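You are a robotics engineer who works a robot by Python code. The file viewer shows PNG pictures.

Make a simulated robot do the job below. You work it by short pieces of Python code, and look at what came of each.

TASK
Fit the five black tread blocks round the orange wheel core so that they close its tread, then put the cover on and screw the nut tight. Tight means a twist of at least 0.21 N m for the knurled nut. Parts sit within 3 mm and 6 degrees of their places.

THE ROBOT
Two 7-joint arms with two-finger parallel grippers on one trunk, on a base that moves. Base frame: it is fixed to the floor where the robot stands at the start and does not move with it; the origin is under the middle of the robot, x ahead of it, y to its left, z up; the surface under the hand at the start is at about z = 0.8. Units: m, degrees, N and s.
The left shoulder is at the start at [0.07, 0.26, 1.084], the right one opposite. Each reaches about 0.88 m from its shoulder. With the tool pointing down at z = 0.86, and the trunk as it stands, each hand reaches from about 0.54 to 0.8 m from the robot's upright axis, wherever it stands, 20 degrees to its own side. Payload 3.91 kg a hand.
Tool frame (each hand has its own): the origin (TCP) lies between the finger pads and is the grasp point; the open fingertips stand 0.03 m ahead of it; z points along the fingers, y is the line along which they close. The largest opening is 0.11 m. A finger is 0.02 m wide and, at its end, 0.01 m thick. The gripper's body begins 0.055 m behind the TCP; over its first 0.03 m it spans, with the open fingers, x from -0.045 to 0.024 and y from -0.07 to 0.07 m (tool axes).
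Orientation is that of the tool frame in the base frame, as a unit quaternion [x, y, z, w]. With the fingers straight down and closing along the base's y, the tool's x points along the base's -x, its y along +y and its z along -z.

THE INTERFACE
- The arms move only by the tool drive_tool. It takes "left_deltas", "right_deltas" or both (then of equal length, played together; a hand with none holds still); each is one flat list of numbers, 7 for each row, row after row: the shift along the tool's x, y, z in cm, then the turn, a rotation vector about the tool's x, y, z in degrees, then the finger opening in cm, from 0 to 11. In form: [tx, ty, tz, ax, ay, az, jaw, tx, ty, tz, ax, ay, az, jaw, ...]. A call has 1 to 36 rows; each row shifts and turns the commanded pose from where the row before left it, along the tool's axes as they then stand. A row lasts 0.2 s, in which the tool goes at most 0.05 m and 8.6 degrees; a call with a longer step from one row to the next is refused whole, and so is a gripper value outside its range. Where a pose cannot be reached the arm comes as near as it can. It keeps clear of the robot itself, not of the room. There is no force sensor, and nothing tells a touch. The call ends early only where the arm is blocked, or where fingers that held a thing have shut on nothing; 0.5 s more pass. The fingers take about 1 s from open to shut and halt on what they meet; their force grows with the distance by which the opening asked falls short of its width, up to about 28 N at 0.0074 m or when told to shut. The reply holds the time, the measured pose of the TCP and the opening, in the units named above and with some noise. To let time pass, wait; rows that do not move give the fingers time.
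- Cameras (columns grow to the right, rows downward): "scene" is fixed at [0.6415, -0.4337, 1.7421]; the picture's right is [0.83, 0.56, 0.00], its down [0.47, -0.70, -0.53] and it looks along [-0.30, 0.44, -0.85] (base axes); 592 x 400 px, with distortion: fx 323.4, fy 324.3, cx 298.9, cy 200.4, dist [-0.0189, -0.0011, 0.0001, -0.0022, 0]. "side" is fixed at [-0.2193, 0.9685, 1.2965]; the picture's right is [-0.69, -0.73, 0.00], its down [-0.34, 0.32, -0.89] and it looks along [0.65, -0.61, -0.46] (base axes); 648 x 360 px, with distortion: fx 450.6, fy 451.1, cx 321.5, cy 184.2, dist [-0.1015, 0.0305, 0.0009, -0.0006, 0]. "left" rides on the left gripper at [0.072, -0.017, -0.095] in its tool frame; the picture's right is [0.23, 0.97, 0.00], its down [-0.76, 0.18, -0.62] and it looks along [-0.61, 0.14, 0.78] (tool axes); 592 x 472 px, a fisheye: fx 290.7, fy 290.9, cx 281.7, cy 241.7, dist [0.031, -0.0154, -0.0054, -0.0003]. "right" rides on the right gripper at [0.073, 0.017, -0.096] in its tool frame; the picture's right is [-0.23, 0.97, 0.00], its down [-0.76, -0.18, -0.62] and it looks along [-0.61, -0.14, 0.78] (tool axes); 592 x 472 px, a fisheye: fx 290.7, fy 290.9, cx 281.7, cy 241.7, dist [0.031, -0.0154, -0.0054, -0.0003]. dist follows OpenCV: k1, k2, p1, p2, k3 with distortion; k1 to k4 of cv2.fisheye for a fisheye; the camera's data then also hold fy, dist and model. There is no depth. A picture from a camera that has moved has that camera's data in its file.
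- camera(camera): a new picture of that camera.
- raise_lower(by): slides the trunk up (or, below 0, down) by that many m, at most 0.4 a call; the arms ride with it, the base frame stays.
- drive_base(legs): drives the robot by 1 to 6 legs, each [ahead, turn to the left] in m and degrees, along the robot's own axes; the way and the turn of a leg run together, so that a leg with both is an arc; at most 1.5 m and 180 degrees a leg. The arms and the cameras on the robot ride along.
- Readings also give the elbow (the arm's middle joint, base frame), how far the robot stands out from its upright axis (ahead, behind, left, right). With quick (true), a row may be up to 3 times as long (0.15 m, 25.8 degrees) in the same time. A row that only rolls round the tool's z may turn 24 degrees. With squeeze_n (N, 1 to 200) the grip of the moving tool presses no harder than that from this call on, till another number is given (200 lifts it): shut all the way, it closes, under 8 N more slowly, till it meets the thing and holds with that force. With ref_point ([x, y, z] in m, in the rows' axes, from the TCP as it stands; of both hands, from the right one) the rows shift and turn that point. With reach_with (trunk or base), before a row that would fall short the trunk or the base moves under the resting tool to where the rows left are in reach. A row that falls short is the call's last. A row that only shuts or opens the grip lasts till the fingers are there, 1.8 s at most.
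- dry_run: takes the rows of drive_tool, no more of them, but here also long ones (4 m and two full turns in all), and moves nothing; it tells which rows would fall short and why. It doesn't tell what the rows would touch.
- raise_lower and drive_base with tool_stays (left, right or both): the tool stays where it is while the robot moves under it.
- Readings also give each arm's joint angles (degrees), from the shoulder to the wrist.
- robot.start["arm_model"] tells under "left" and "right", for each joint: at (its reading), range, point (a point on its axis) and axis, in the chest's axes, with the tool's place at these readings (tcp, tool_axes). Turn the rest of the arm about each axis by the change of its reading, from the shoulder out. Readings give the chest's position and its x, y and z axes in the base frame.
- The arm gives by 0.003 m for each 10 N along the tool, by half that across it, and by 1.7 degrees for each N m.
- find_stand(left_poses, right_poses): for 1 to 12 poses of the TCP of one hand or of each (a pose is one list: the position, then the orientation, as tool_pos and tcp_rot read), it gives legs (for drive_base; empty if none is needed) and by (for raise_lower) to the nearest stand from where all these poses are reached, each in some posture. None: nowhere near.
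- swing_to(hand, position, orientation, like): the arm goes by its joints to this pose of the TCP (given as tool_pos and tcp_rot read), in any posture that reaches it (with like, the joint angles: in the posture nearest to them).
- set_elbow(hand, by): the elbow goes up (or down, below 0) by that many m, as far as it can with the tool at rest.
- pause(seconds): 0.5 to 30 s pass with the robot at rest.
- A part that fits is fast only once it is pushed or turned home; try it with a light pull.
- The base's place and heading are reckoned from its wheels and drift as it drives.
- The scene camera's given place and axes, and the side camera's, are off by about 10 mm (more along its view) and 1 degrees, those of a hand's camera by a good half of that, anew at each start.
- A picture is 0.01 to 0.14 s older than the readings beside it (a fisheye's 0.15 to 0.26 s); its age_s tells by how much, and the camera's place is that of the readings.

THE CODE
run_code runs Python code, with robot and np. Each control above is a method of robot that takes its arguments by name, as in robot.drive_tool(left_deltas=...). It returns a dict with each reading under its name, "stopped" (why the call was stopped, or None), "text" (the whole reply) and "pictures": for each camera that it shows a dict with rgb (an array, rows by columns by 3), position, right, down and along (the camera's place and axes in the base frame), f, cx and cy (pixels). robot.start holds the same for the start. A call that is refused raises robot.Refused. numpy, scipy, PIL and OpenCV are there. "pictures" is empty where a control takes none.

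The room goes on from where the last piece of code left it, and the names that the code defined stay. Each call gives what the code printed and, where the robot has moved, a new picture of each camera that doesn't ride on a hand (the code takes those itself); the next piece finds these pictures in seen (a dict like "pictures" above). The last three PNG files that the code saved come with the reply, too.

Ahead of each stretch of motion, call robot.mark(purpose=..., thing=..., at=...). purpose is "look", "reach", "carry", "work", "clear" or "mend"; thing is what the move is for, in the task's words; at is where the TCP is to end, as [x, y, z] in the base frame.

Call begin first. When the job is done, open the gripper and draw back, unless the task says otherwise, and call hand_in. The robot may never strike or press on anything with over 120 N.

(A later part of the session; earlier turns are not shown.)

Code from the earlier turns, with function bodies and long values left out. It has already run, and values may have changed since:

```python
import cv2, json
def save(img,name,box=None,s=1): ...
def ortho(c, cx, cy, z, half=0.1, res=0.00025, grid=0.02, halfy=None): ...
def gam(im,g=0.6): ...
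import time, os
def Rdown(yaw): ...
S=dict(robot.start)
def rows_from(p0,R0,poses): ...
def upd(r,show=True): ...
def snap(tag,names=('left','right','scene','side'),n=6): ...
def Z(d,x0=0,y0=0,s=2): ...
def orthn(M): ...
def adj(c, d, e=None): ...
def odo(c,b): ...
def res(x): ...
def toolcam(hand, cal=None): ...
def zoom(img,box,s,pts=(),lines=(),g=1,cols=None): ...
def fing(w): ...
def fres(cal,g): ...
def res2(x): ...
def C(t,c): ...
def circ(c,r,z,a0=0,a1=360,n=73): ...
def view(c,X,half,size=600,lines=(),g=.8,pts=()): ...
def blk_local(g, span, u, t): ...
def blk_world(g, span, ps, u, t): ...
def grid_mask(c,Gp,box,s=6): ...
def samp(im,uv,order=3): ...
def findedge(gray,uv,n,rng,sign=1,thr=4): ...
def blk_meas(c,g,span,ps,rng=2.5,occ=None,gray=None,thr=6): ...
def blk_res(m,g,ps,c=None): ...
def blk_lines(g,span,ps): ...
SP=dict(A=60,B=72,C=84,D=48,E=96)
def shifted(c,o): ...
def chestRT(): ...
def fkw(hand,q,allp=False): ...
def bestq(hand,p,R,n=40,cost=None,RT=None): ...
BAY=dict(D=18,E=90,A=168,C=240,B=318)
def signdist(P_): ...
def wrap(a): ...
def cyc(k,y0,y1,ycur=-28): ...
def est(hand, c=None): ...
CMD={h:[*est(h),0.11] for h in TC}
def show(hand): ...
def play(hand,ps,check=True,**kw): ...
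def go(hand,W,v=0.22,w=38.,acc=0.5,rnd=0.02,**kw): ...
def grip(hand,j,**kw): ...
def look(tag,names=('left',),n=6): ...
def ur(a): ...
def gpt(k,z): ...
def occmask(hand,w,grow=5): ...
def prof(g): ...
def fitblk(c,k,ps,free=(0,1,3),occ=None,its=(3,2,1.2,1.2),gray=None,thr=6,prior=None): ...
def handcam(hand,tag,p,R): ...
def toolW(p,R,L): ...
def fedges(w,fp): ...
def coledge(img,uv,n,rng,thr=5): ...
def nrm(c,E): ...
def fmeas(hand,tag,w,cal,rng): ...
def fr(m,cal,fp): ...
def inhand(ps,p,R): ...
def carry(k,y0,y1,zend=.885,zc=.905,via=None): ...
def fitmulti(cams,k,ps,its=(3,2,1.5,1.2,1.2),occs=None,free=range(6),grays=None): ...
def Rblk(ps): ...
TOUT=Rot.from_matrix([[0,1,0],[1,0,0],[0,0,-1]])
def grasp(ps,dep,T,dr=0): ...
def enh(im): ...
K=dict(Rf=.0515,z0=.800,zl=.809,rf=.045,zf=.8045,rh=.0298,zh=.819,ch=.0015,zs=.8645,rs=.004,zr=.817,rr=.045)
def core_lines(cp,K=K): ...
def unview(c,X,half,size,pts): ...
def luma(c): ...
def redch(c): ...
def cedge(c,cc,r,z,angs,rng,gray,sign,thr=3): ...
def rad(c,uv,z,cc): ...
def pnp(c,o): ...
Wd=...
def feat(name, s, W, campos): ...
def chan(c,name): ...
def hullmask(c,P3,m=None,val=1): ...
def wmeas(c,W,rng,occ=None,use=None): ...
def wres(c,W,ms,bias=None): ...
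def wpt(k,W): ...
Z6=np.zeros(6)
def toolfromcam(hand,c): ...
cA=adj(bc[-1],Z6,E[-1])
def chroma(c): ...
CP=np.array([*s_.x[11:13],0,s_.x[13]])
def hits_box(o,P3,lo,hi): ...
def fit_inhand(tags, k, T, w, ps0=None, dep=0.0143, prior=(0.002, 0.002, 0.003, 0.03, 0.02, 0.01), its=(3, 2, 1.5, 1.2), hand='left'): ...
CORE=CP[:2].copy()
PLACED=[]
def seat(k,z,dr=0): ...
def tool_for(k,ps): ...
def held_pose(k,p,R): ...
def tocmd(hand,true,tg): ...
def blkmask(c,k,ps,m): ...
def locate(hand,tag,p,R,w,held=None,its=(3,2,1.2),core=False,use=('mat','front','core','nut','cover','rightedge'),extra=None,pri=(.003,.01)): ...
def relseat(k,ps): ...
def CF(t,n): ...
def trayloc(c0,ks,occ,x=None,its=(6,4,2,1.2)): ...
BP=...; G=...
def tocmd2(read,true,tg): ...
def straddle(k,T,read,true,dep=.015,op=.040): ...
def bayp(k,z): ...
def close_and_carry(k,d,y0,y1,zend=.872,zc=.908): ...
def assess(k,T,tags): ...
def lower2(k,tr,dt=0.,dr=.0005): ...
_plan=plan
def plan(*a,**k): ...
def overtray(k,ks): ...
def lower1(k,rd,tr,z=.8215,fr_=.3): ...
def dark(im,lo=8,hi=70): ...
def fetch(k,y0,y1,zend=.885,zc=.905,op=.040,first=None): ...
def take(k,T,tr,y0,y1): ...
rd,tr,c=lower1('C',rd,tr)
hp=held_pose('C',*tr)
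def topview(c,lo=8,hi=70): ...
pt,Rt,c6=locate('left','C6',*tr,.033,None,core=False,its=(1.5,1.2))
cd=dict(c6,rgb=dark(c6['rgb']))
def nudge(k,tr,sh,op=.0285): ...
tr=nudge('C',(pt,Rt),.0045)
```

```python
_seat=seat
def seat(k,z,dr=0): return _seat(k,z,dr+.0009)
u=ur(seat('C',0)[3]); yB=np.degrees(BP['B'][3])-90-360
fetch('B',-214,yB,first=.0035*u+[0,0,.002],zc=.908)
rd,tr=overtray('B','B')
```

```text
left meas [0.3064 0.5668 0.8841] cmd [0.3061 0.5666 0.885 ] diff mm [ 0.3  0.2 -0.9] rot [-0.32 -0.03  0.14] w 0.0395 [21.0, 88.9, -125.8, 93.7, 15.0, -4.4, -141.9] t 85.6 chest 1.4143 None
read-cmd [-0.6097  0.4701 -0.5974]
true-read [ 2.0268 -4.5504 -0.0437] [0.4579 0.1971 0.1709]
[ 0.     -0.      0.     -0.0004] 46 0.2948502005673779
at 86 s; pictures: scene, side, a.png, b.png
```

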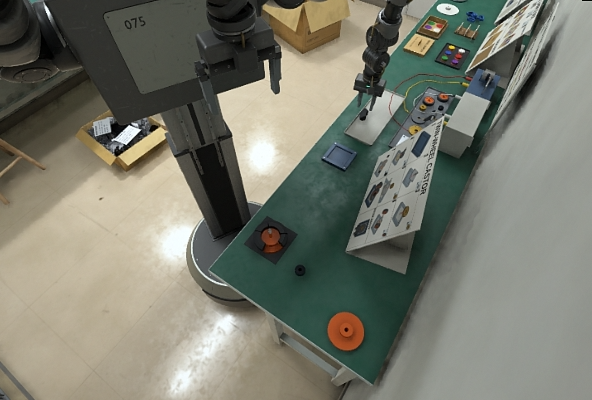

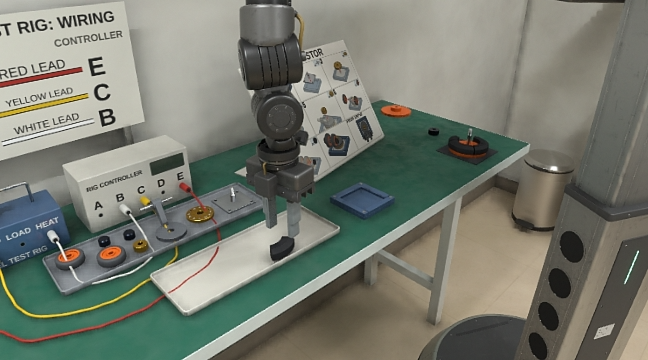

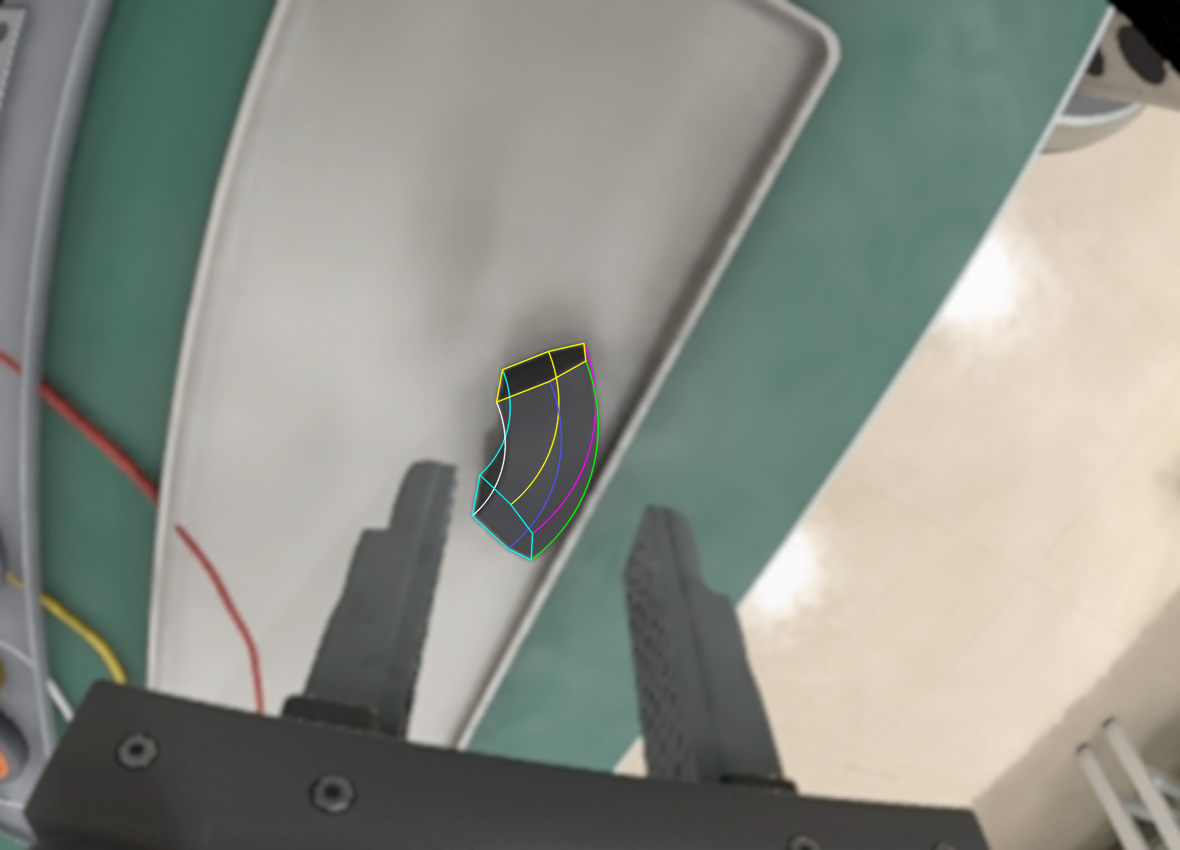

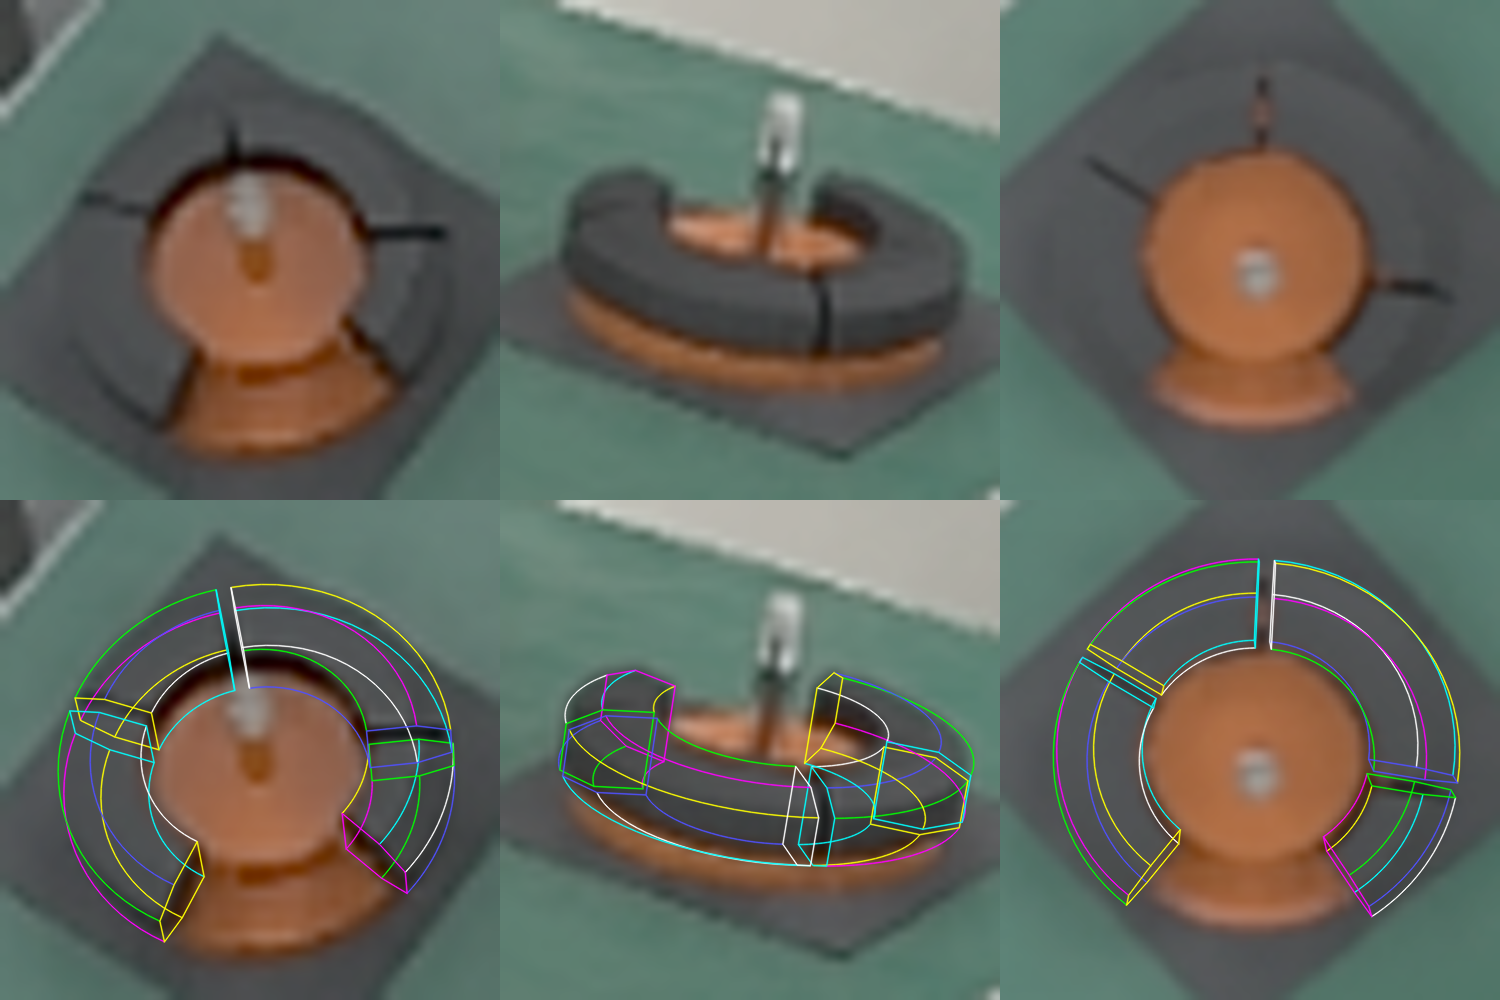

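```python
def traycam(t,ks):
    c=C(t,'left'); return adj(c,Z6,trayloc(c,ks,occmask('left',.04)))
TCs={'A0':traycam('A0','ABCDE'),'C0':traycam('C0','BC'),'B0':traycam('B0','B'),'A1':traycam('A1','AB')}
ims=[]
for t,cc in TCs.items():
    print(t,cc['position']); ims.append(gam(ortho(cc,.289,.49,.810,.015,.00004,0.005,halfy=.008),1))
save(np.hstack(ims),'a.png')
```

```text
A0 [0.2515 0.4456 1.0038]
C0 [0.4186 0.4652 0.9889]
B0 [0.3397 0.4844 0.9883]
A1 [0.251  0.4464 0.9494]
at 86 s; pictures: a.png
```

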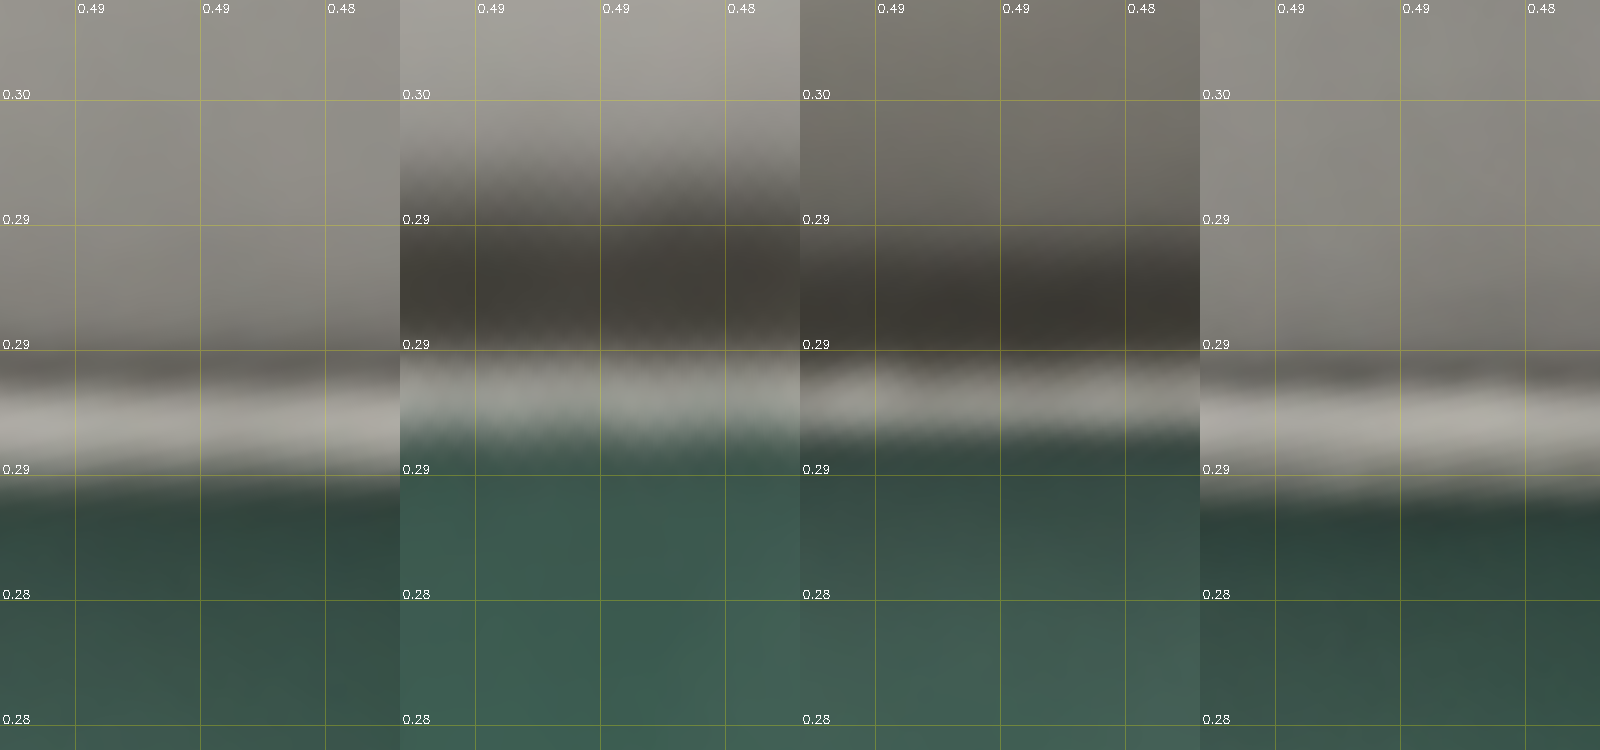

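```python
def plan(*a,**k):
    ps=_plan(*a,**k); return ps+[ps[-1]]*2
d=straddle('B',TOUT,CMD['left'][:2],tr,dep=.0125)
```

```text
left meas [0.3058 0.5706 0.8417] cmd [0.3046 0.5707 0.8433] diff mm [ 1.2 -0.1 -1.6] rot [-0.09  0.05  0.04] w 0.0396 [17.3, 81.3, -126.5, 85.2, 19.1, -3.6, -137.6] t 87.3 chest 1.4143 None
offset mm (radial,tang,up) [0.52 0.18 1.9 ] yaw 0.33 38 0.2
at 87 s; pictures: scene, side, a.png
```

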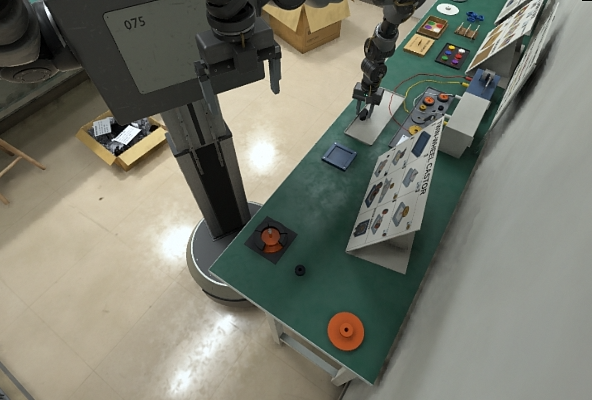

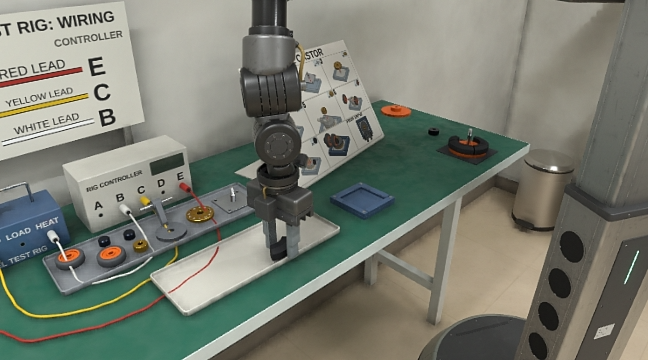

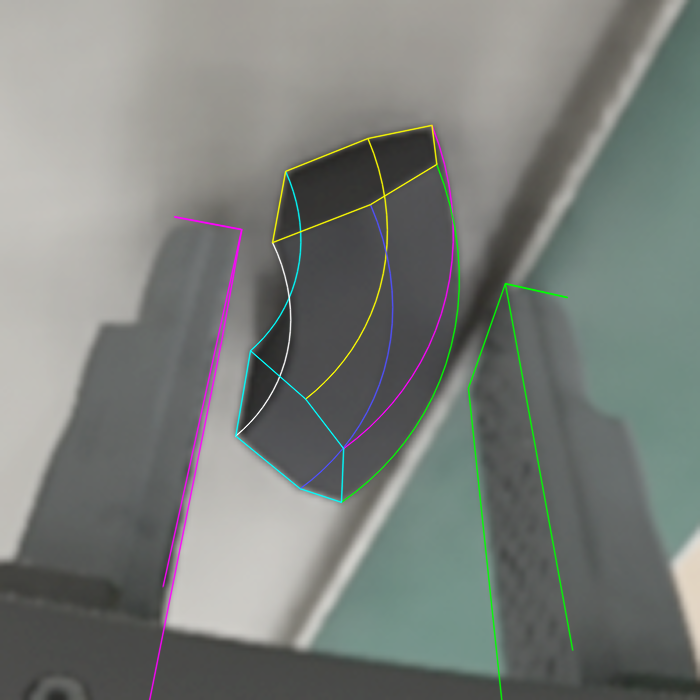

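```python
OFFC=np.array([-.004,.0025,0])
close_and_carry('B',np.zeros(3),yB,BAY['B']+np.degrees(CP[3])-90-360,zend=.875,zc=.917)
rd,tr,c=assess('B',TOUT,['B2','B3'])
```

```text
left meas [0.3041 0.5704 0.8421] cmd [0.3046 0.5707 0.8433] diff mm [-0.5 -0.3 -1.2] rot [-0.01  0.14  0.04] w 0.0242 [17.3, 81.3, -126.5, 85.2, 19.1, -3.7, -137.7] t 88.3 chest 1.4143 None
left meas [ 0.3519 -0.126   0.8737] cmd [ 0.35   -0.1247  0.875 ] diff mm [ 1.9 -1.3 -1.3] rot [ 0.15 -0.06 -0.24] w 0.0242 [63.2, 5.3, -112.2, 91.4, -65.8, -27.3, 69.5] t 94.2 chest 1.4129 None
in hand mm [0.15 0.3  1.04] deg [1.58 0.05 0.08] [26] rms 0.37 [0.0833 0.1656 0.2519 0.2378 0.3383 0.225 ]
in hand mm [-0.03 -0.01  0.51] deg [0.58 0.12 0.03] [24, 20] rms 0.26 [0.0804 0.197  0.2884 0.1952 0.3393 0.2101]
located [ 0.3546 -0.1267  0.8749] d mm [-0.19  1.54  1.23] deg [-0.63  0.19 -0.08] core mm [ 0.6  -0.78] [('mat', 37, 0.29), ('front', 15, 0.54), ('rightedge', 16, 0.16), ('core', 2, 0.06), ('cover', 5, 0.61), ('nut', 17, 0.61)]
radial -0.64 tang 0.51 up 29.81 mm, yaw 0.30 tilt -0.26 -0.23 cmd-read [-0.804   1.0596  1.3408]
at 94 s; pictures: scene, side, a.png, b.png
```

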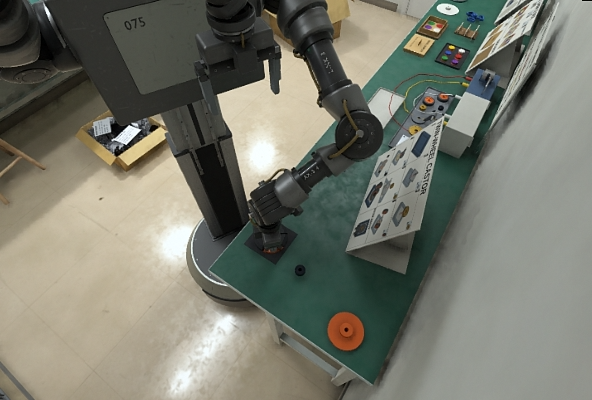

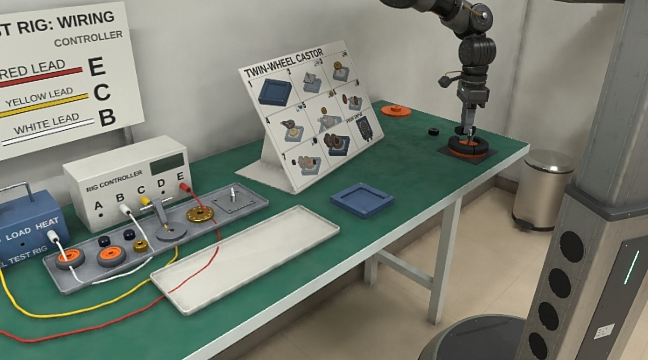

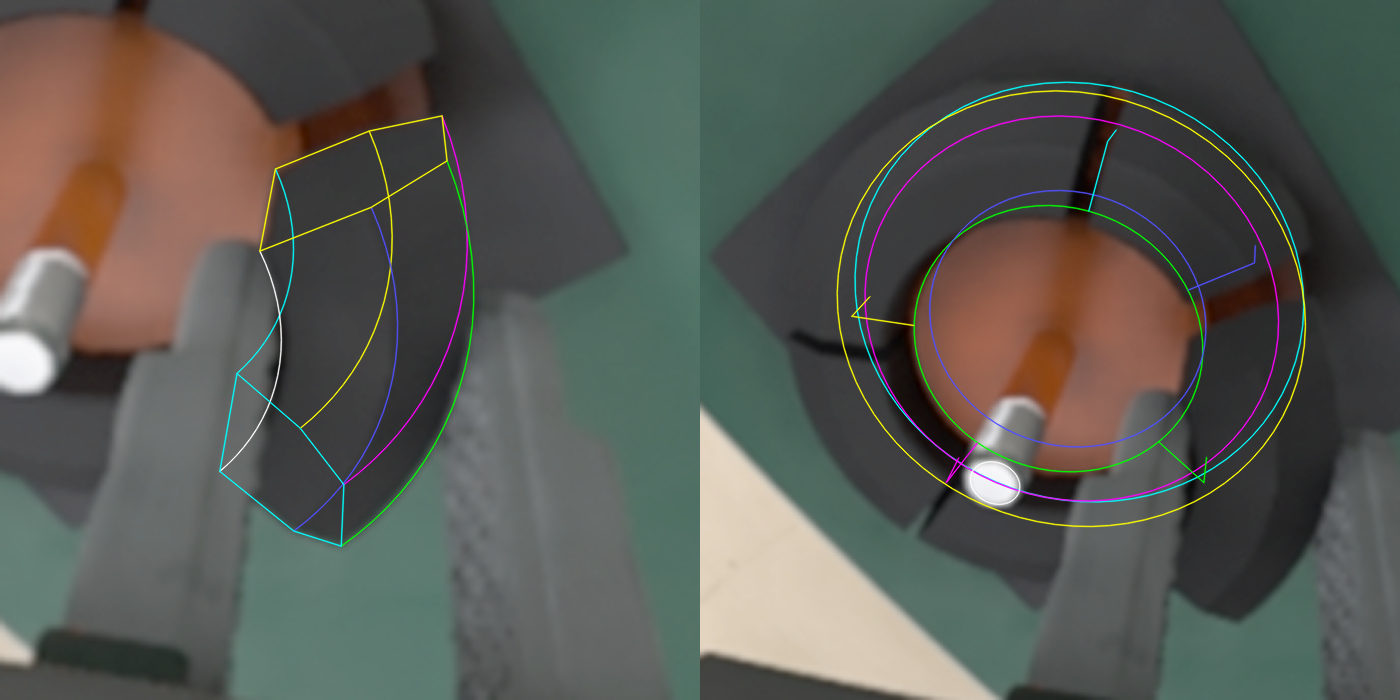

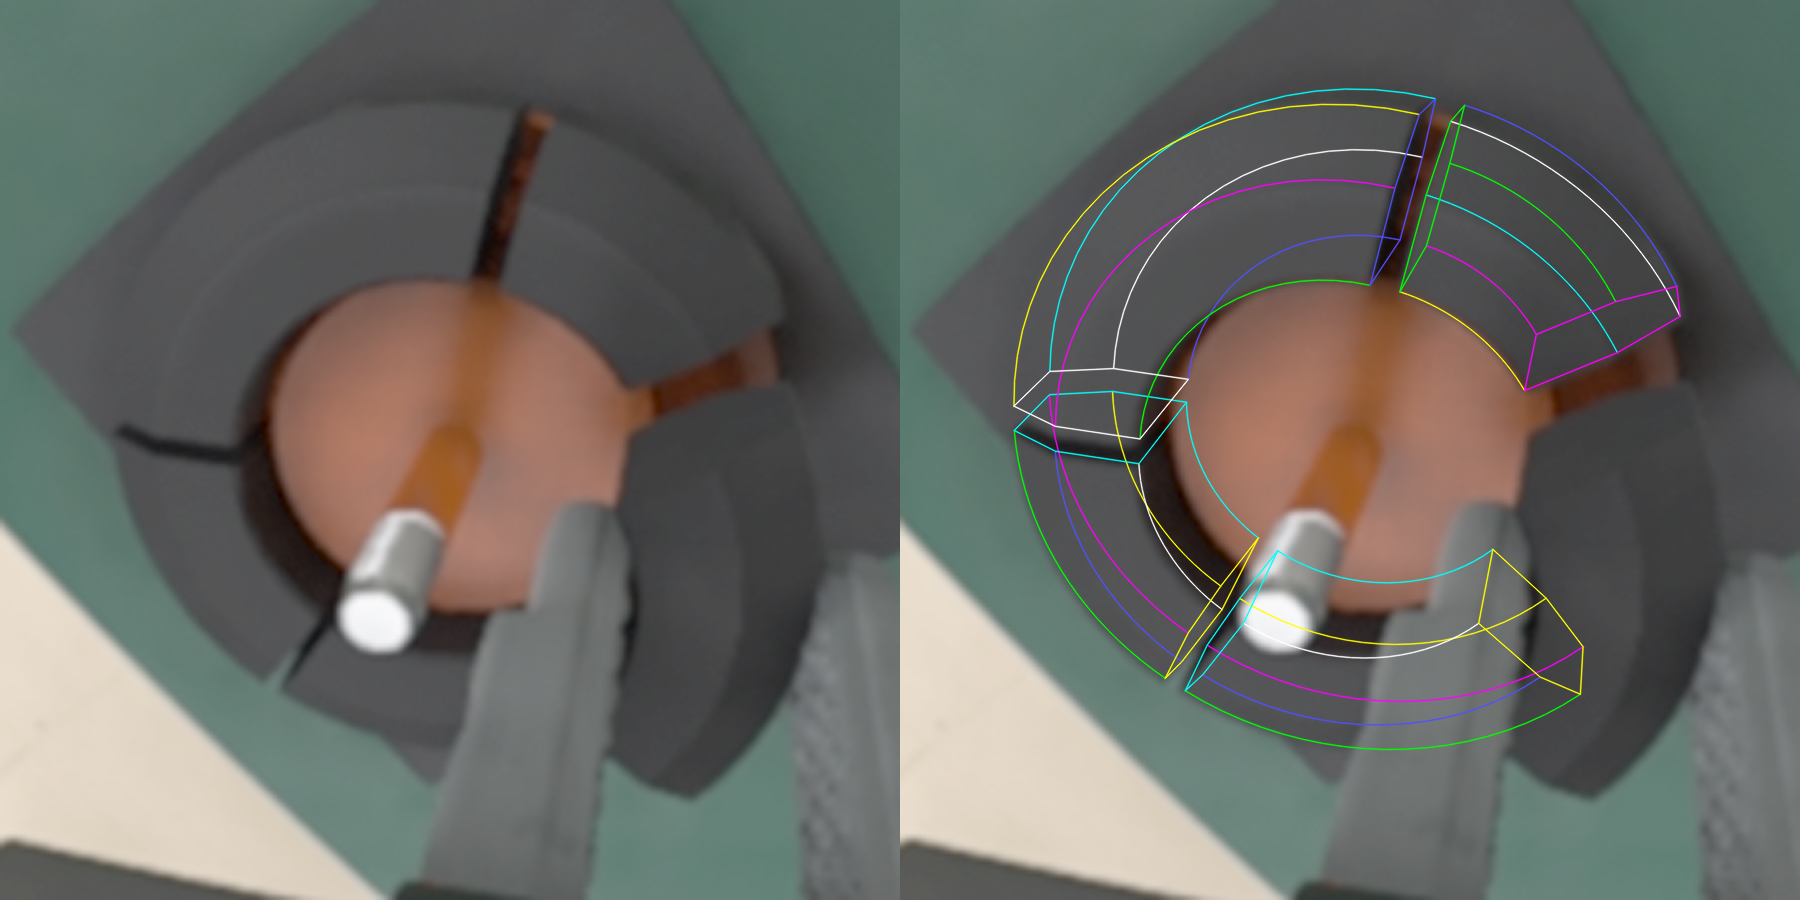

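```python
rd,tr,c=lower1('B',rd,tr); os.replace('a.png','c.png')
hp=held_pose('B',*tr)
if np.linalg.norm((hp[:3]-seat('B',0,.0001)[:3])[:2])<.0013:
    tr=lower2('B',tr,0.,0.)
    if 'B' in PLACED:
        pt,Rt,c6=locate('left','B6',*tr,.033,None,core=False,its=(1.5,1.2)); save(topview(c6),'b.png')
```

```text
left meas [ 0.3507 -0.1264  0.8589] cmd [ 0.3506 -0.1262  0.859 ] diff mm [ 0.1 -0.2 -0.1] rot [-0.15 -0.16  0.06] w 0.0242 [61.7, 4.9, -112.9, 88.3, -63.8, -27.5, 66.7] t 95.7 chest 1.4129 None
located [ 0.3548 -0.1281  0.8589] d mm [-0.15 -0.12 -0.42] deg [-0.14 -0.37  0.35] core mm [0. 0.] [('mat', 37, 0.42), ('front', 12, 0.58), ('rightedge', 14, 0.15), ('nut', 15, 0.5)]
radial 0.52 tang -0.09 up 13.82 mm, yaw 0.35 tilt 0.16 -0.37 cmd-read [0.2701 1.1039 0.8441]
left meas [ 0.3517 -0.126   0.8514] cmd [ 0.3505 -0.1259  0.8499] diff mm [ 1.2 -0.1  1.5] rot [-0.   -0.04 -0.21] w 0.0242 [61.0, 4.7, -113.2, 86.5, -63.0, -26.9, 64.7] t 97.0 chest 1.413 None
located [ 0.3549 -0.1272  0.8513] d mm [0.15 0.53 1.52] deg [ 0.31  0.05 -0.25] core mm [0. 0.] [('mat', 37, 0.38), ('front', 11, 0.58), ('rightedge', 12, 0.13), ('nut', 15, 0.4)]
radial -0.42 tang 0.61 up 6.25 mm, yaw -0.25 tilt 0.19 0.25
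left meas [ 0.3507 -0.1255  0.851 ] cmd [ 0.3505 -0.1259  0.8499] diff mm [0.2 0.4 1.1] rot [ 0.1   0.01 -0.36] w 0.033 [61.0, 4.7, -113.2, 86.4, -63.0, -26.6, 64.6] t 97.8 chest 1.4127 None
located [ 0.3542 -0.1269  0.8511] d mm [-0.62  0.33 -0.2 ] deg [ 0.13  0.24 -0.17] core mm [0. 0.] [('mat', 36, 0.35), ('front', 12, 0.67), ('rightedge', 12, 0.14), ('nut', 16, 0.54)]
located [ 0.3542 -0.1269  0.8511] d mm [ 0.    0.01 -0.01] deg [-0.  0. -0.] core mm [0. 0.] [('mat', 36, 0.34), ('front', 12, 0.67), ('rightedge', 12, 0.14), ('nut', 16, 0.53)]
at 98 s; pictures: scene, side, c.png, a.png, b.png
```

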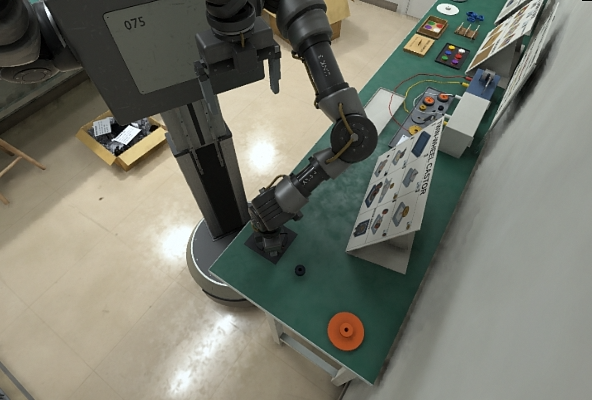

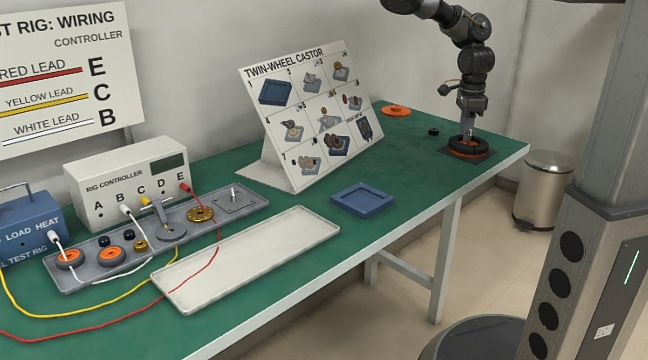

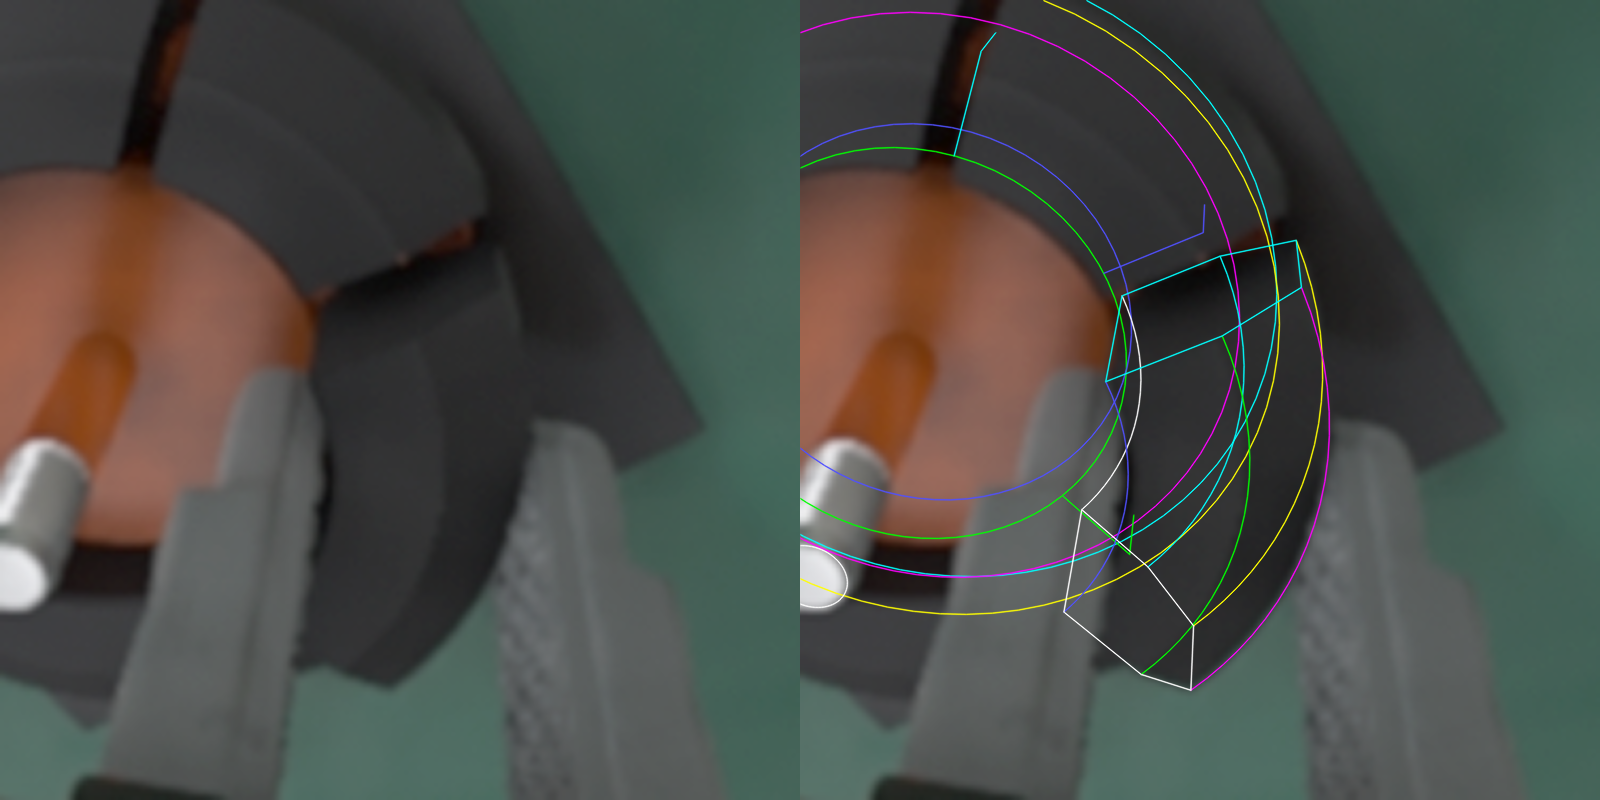

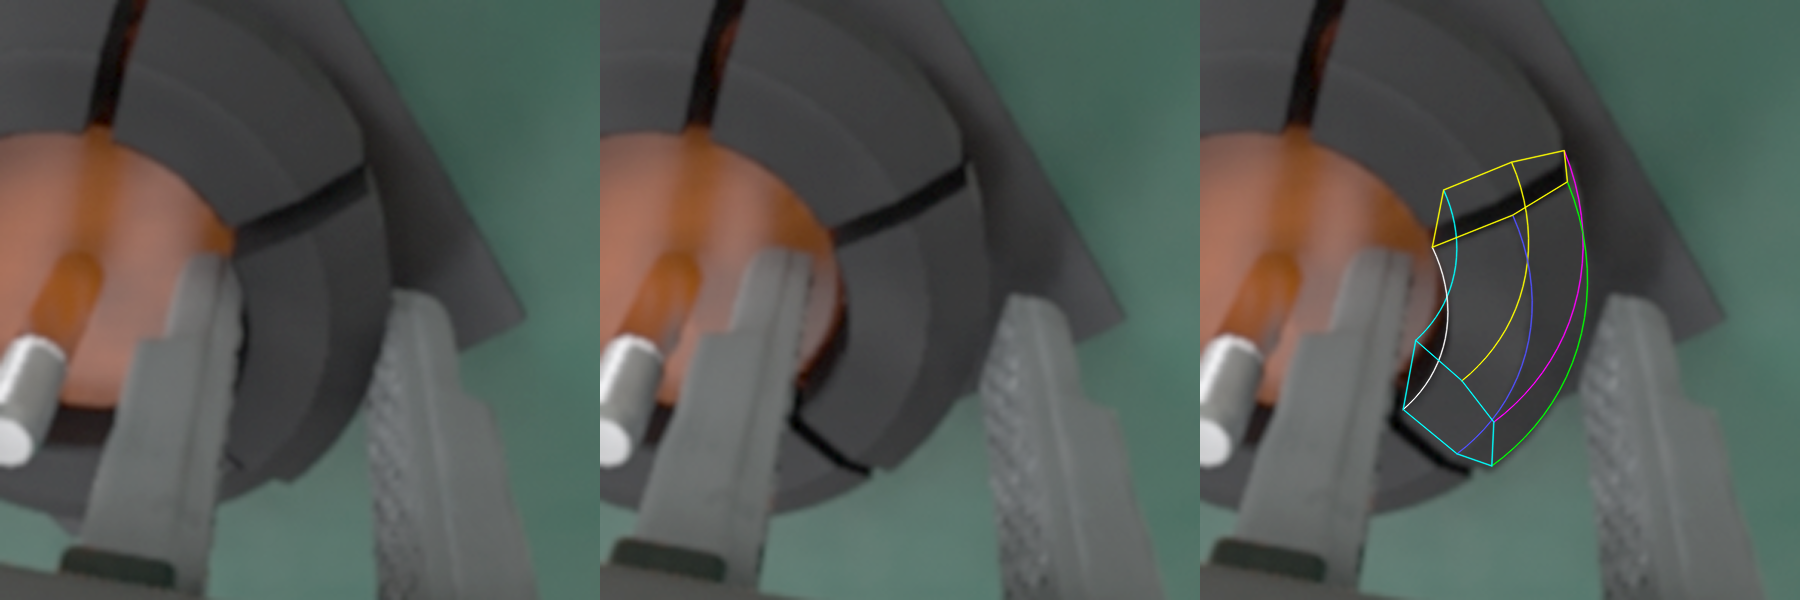

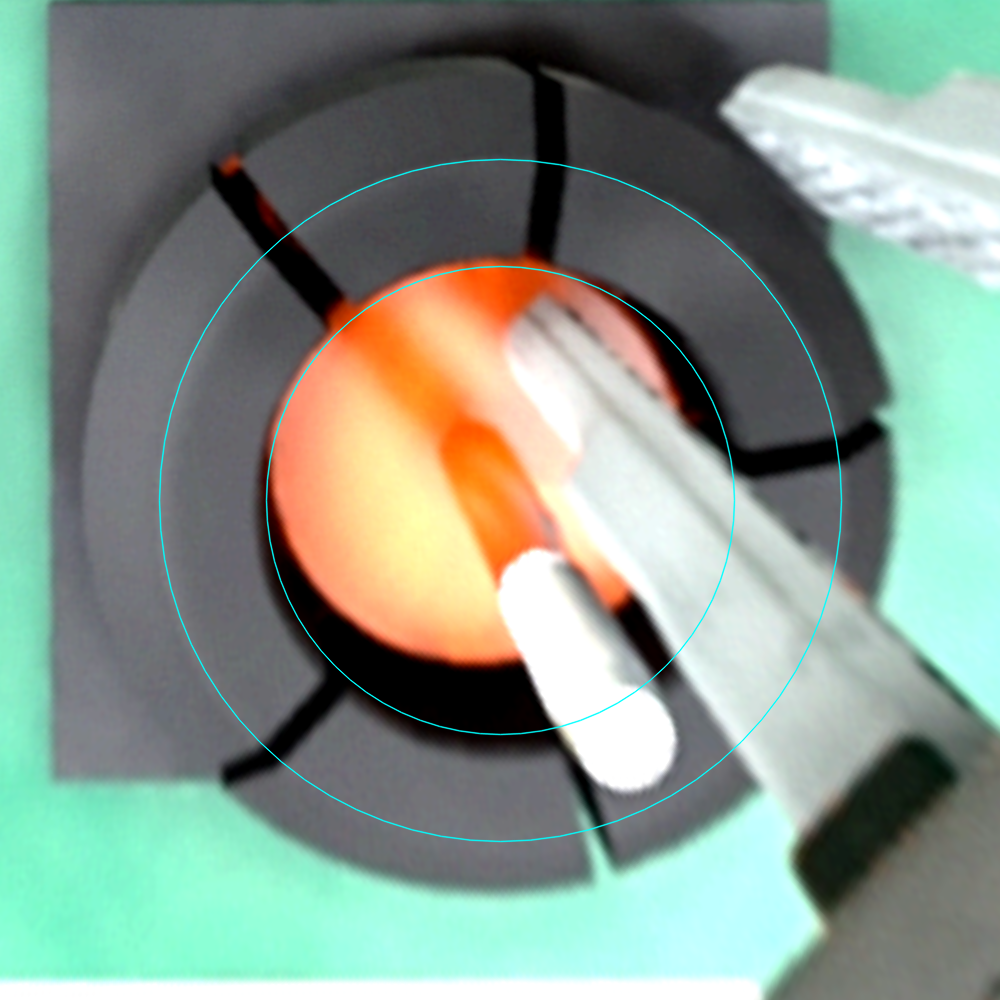

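```python
print(S['left_elbow'],signdist(np.array(S['left_elbow'])),S['left joints allow a turn about the tool\'s z of'])
COV=np.array([Wd['ux'],Wd['uy']]); NUT=np.array([Wd['nx'],Wd['ny']]); hd=ur(np.radians(-28))
def emu(sh,yc,yk,yn):
    p0=CMD['left'][0]+[0,0,.07]
    W=[(p0,CMD['left'][1],.033)]+[(np.array(p)-sh,Rdown(y),.05) for p,y in[([*COV,.9],yc),([*COV,.84],yc),([*COV,.92],yc),([*CORE,.92],yk),([*CORE,.86],yk),([*CORE,.91],yk),([*NUT,.9],yn),([*NUT,.83],yn),([*NUT,.91],yn),([*CORE,.91],yn),([*CORE,.88],yn),([*CORE,.88],yn-140),([*CORE,.88],yn-280)]]
    return robot.dry_run(left_deltas=rows_from(*CMD['left'][:2],W))['text'][:300]
for sh in[hd*0,hd*.08,hd*.10,hd*.12,np.array([0,0,-.13]),np.array([0,0,-.17])]:
    print(sh,emu(sh,-110,-110,-50))
cB=locate('left','B3',np.array([.3546,-.1267,.8749]),tr[1],.0242,'B')[2]
Xc=[*COV,.81]; L=[circ(COV,.0485,.8),circ(COV,.0485,.8115),circ(COV,.017,.8115),circ(COV,.017,.8198)]
cams_=[cA,cB,CF('B0','side'),CF('B0','scene')]
save(np.vstack([np.hstack([view(cc,Xc,.06,450,l,.8) for cc in cams_]) for l in([],L)]),'a.png')
L=[circ(NUT,.0154,.7995),circ(NUT,.0154,.8143)]
save(np.vstack([np.hstack([view(cc,[*NUT,.807],.025,450,l,.5) for cc in cams_]) for l in([],L)]),'b.png')
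```

```text
[0.4718, 0.0473, 1.2193] 0.25868443322869866 [250.0, -120.0]
[ 0. -0.  0.] left hand would fall short: row 2, 3, 4 (row 2: joint 3 at its end (1 is at the shoulder); short by 0.051 m and 3.0 degrees; another posture of the arm reaches the last pose; with reach_with the robot looks for a place from which the rows are in reach)
[ 0.0706 -0.0376  0.    ] left hand would fall short: row 11 (row 11: joint 5, 7 at its end (1 is at the shoulder); short by 0.031 m and 0.0 degrees; another posture of the arm reaches the last pose; with reach_with the robot looks for a place from which the rows are in reach)
[ 0.0883 -0.0469  0.    ] left hand would fall short: row 11, 12 (row 11: joint 5, 7 at its end (1 is at the shoulder); short by 0.049 m and 0.0 degrees; another posture of the arm reaches the last pose; with reach_with the robot looks for a place from which the rows are in reach)
[ 0.106  -0.0563  0.    ] left hand would fall short: row 11, 12 (row 11: joint 5, 7 at its end (1 is at the shoulder); short by 0.07 m and 0.0 degrees; another posture of the arm reaches the last pose; with reach_with the robot looks for a place from which the rows are in reach)
[ 0.    0.   -0.13] left hand would fall short: row 3, 4, 11, 12 (row 3: joint 3 at its end (1 is at the shoulder); short by 0.05 m and 0.0 degrees; another posture of the arm reaches the last pose; with reach_with the robot looks for a place from which the rows are in reach)
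[ 0.    0.   -0.17] left hand would fall short: row 11, 12, 13 (row 11: joint 5, 7 at its end (1 is at the shoulder); short by 0.066 m and 0.0 degrees; another posture of the arm reaches the last pose; with reach_with the robot looks for a place from which the rows are in reach)
located [ 0.3546 -0.1267  0.8749] d mm [ 0.02  0.03 -0.01] deg [-0.79 -0.28  0.72] core mm [0. 0.] [('mat', 37, 0.28), ('front', 15, 0.53), ('rightedge', 16, 0.16), ('cover', 5, 0.64), ('nut', 17, 0.61)]
at 98 s; pictures: scene, side, a.png, b.png
```

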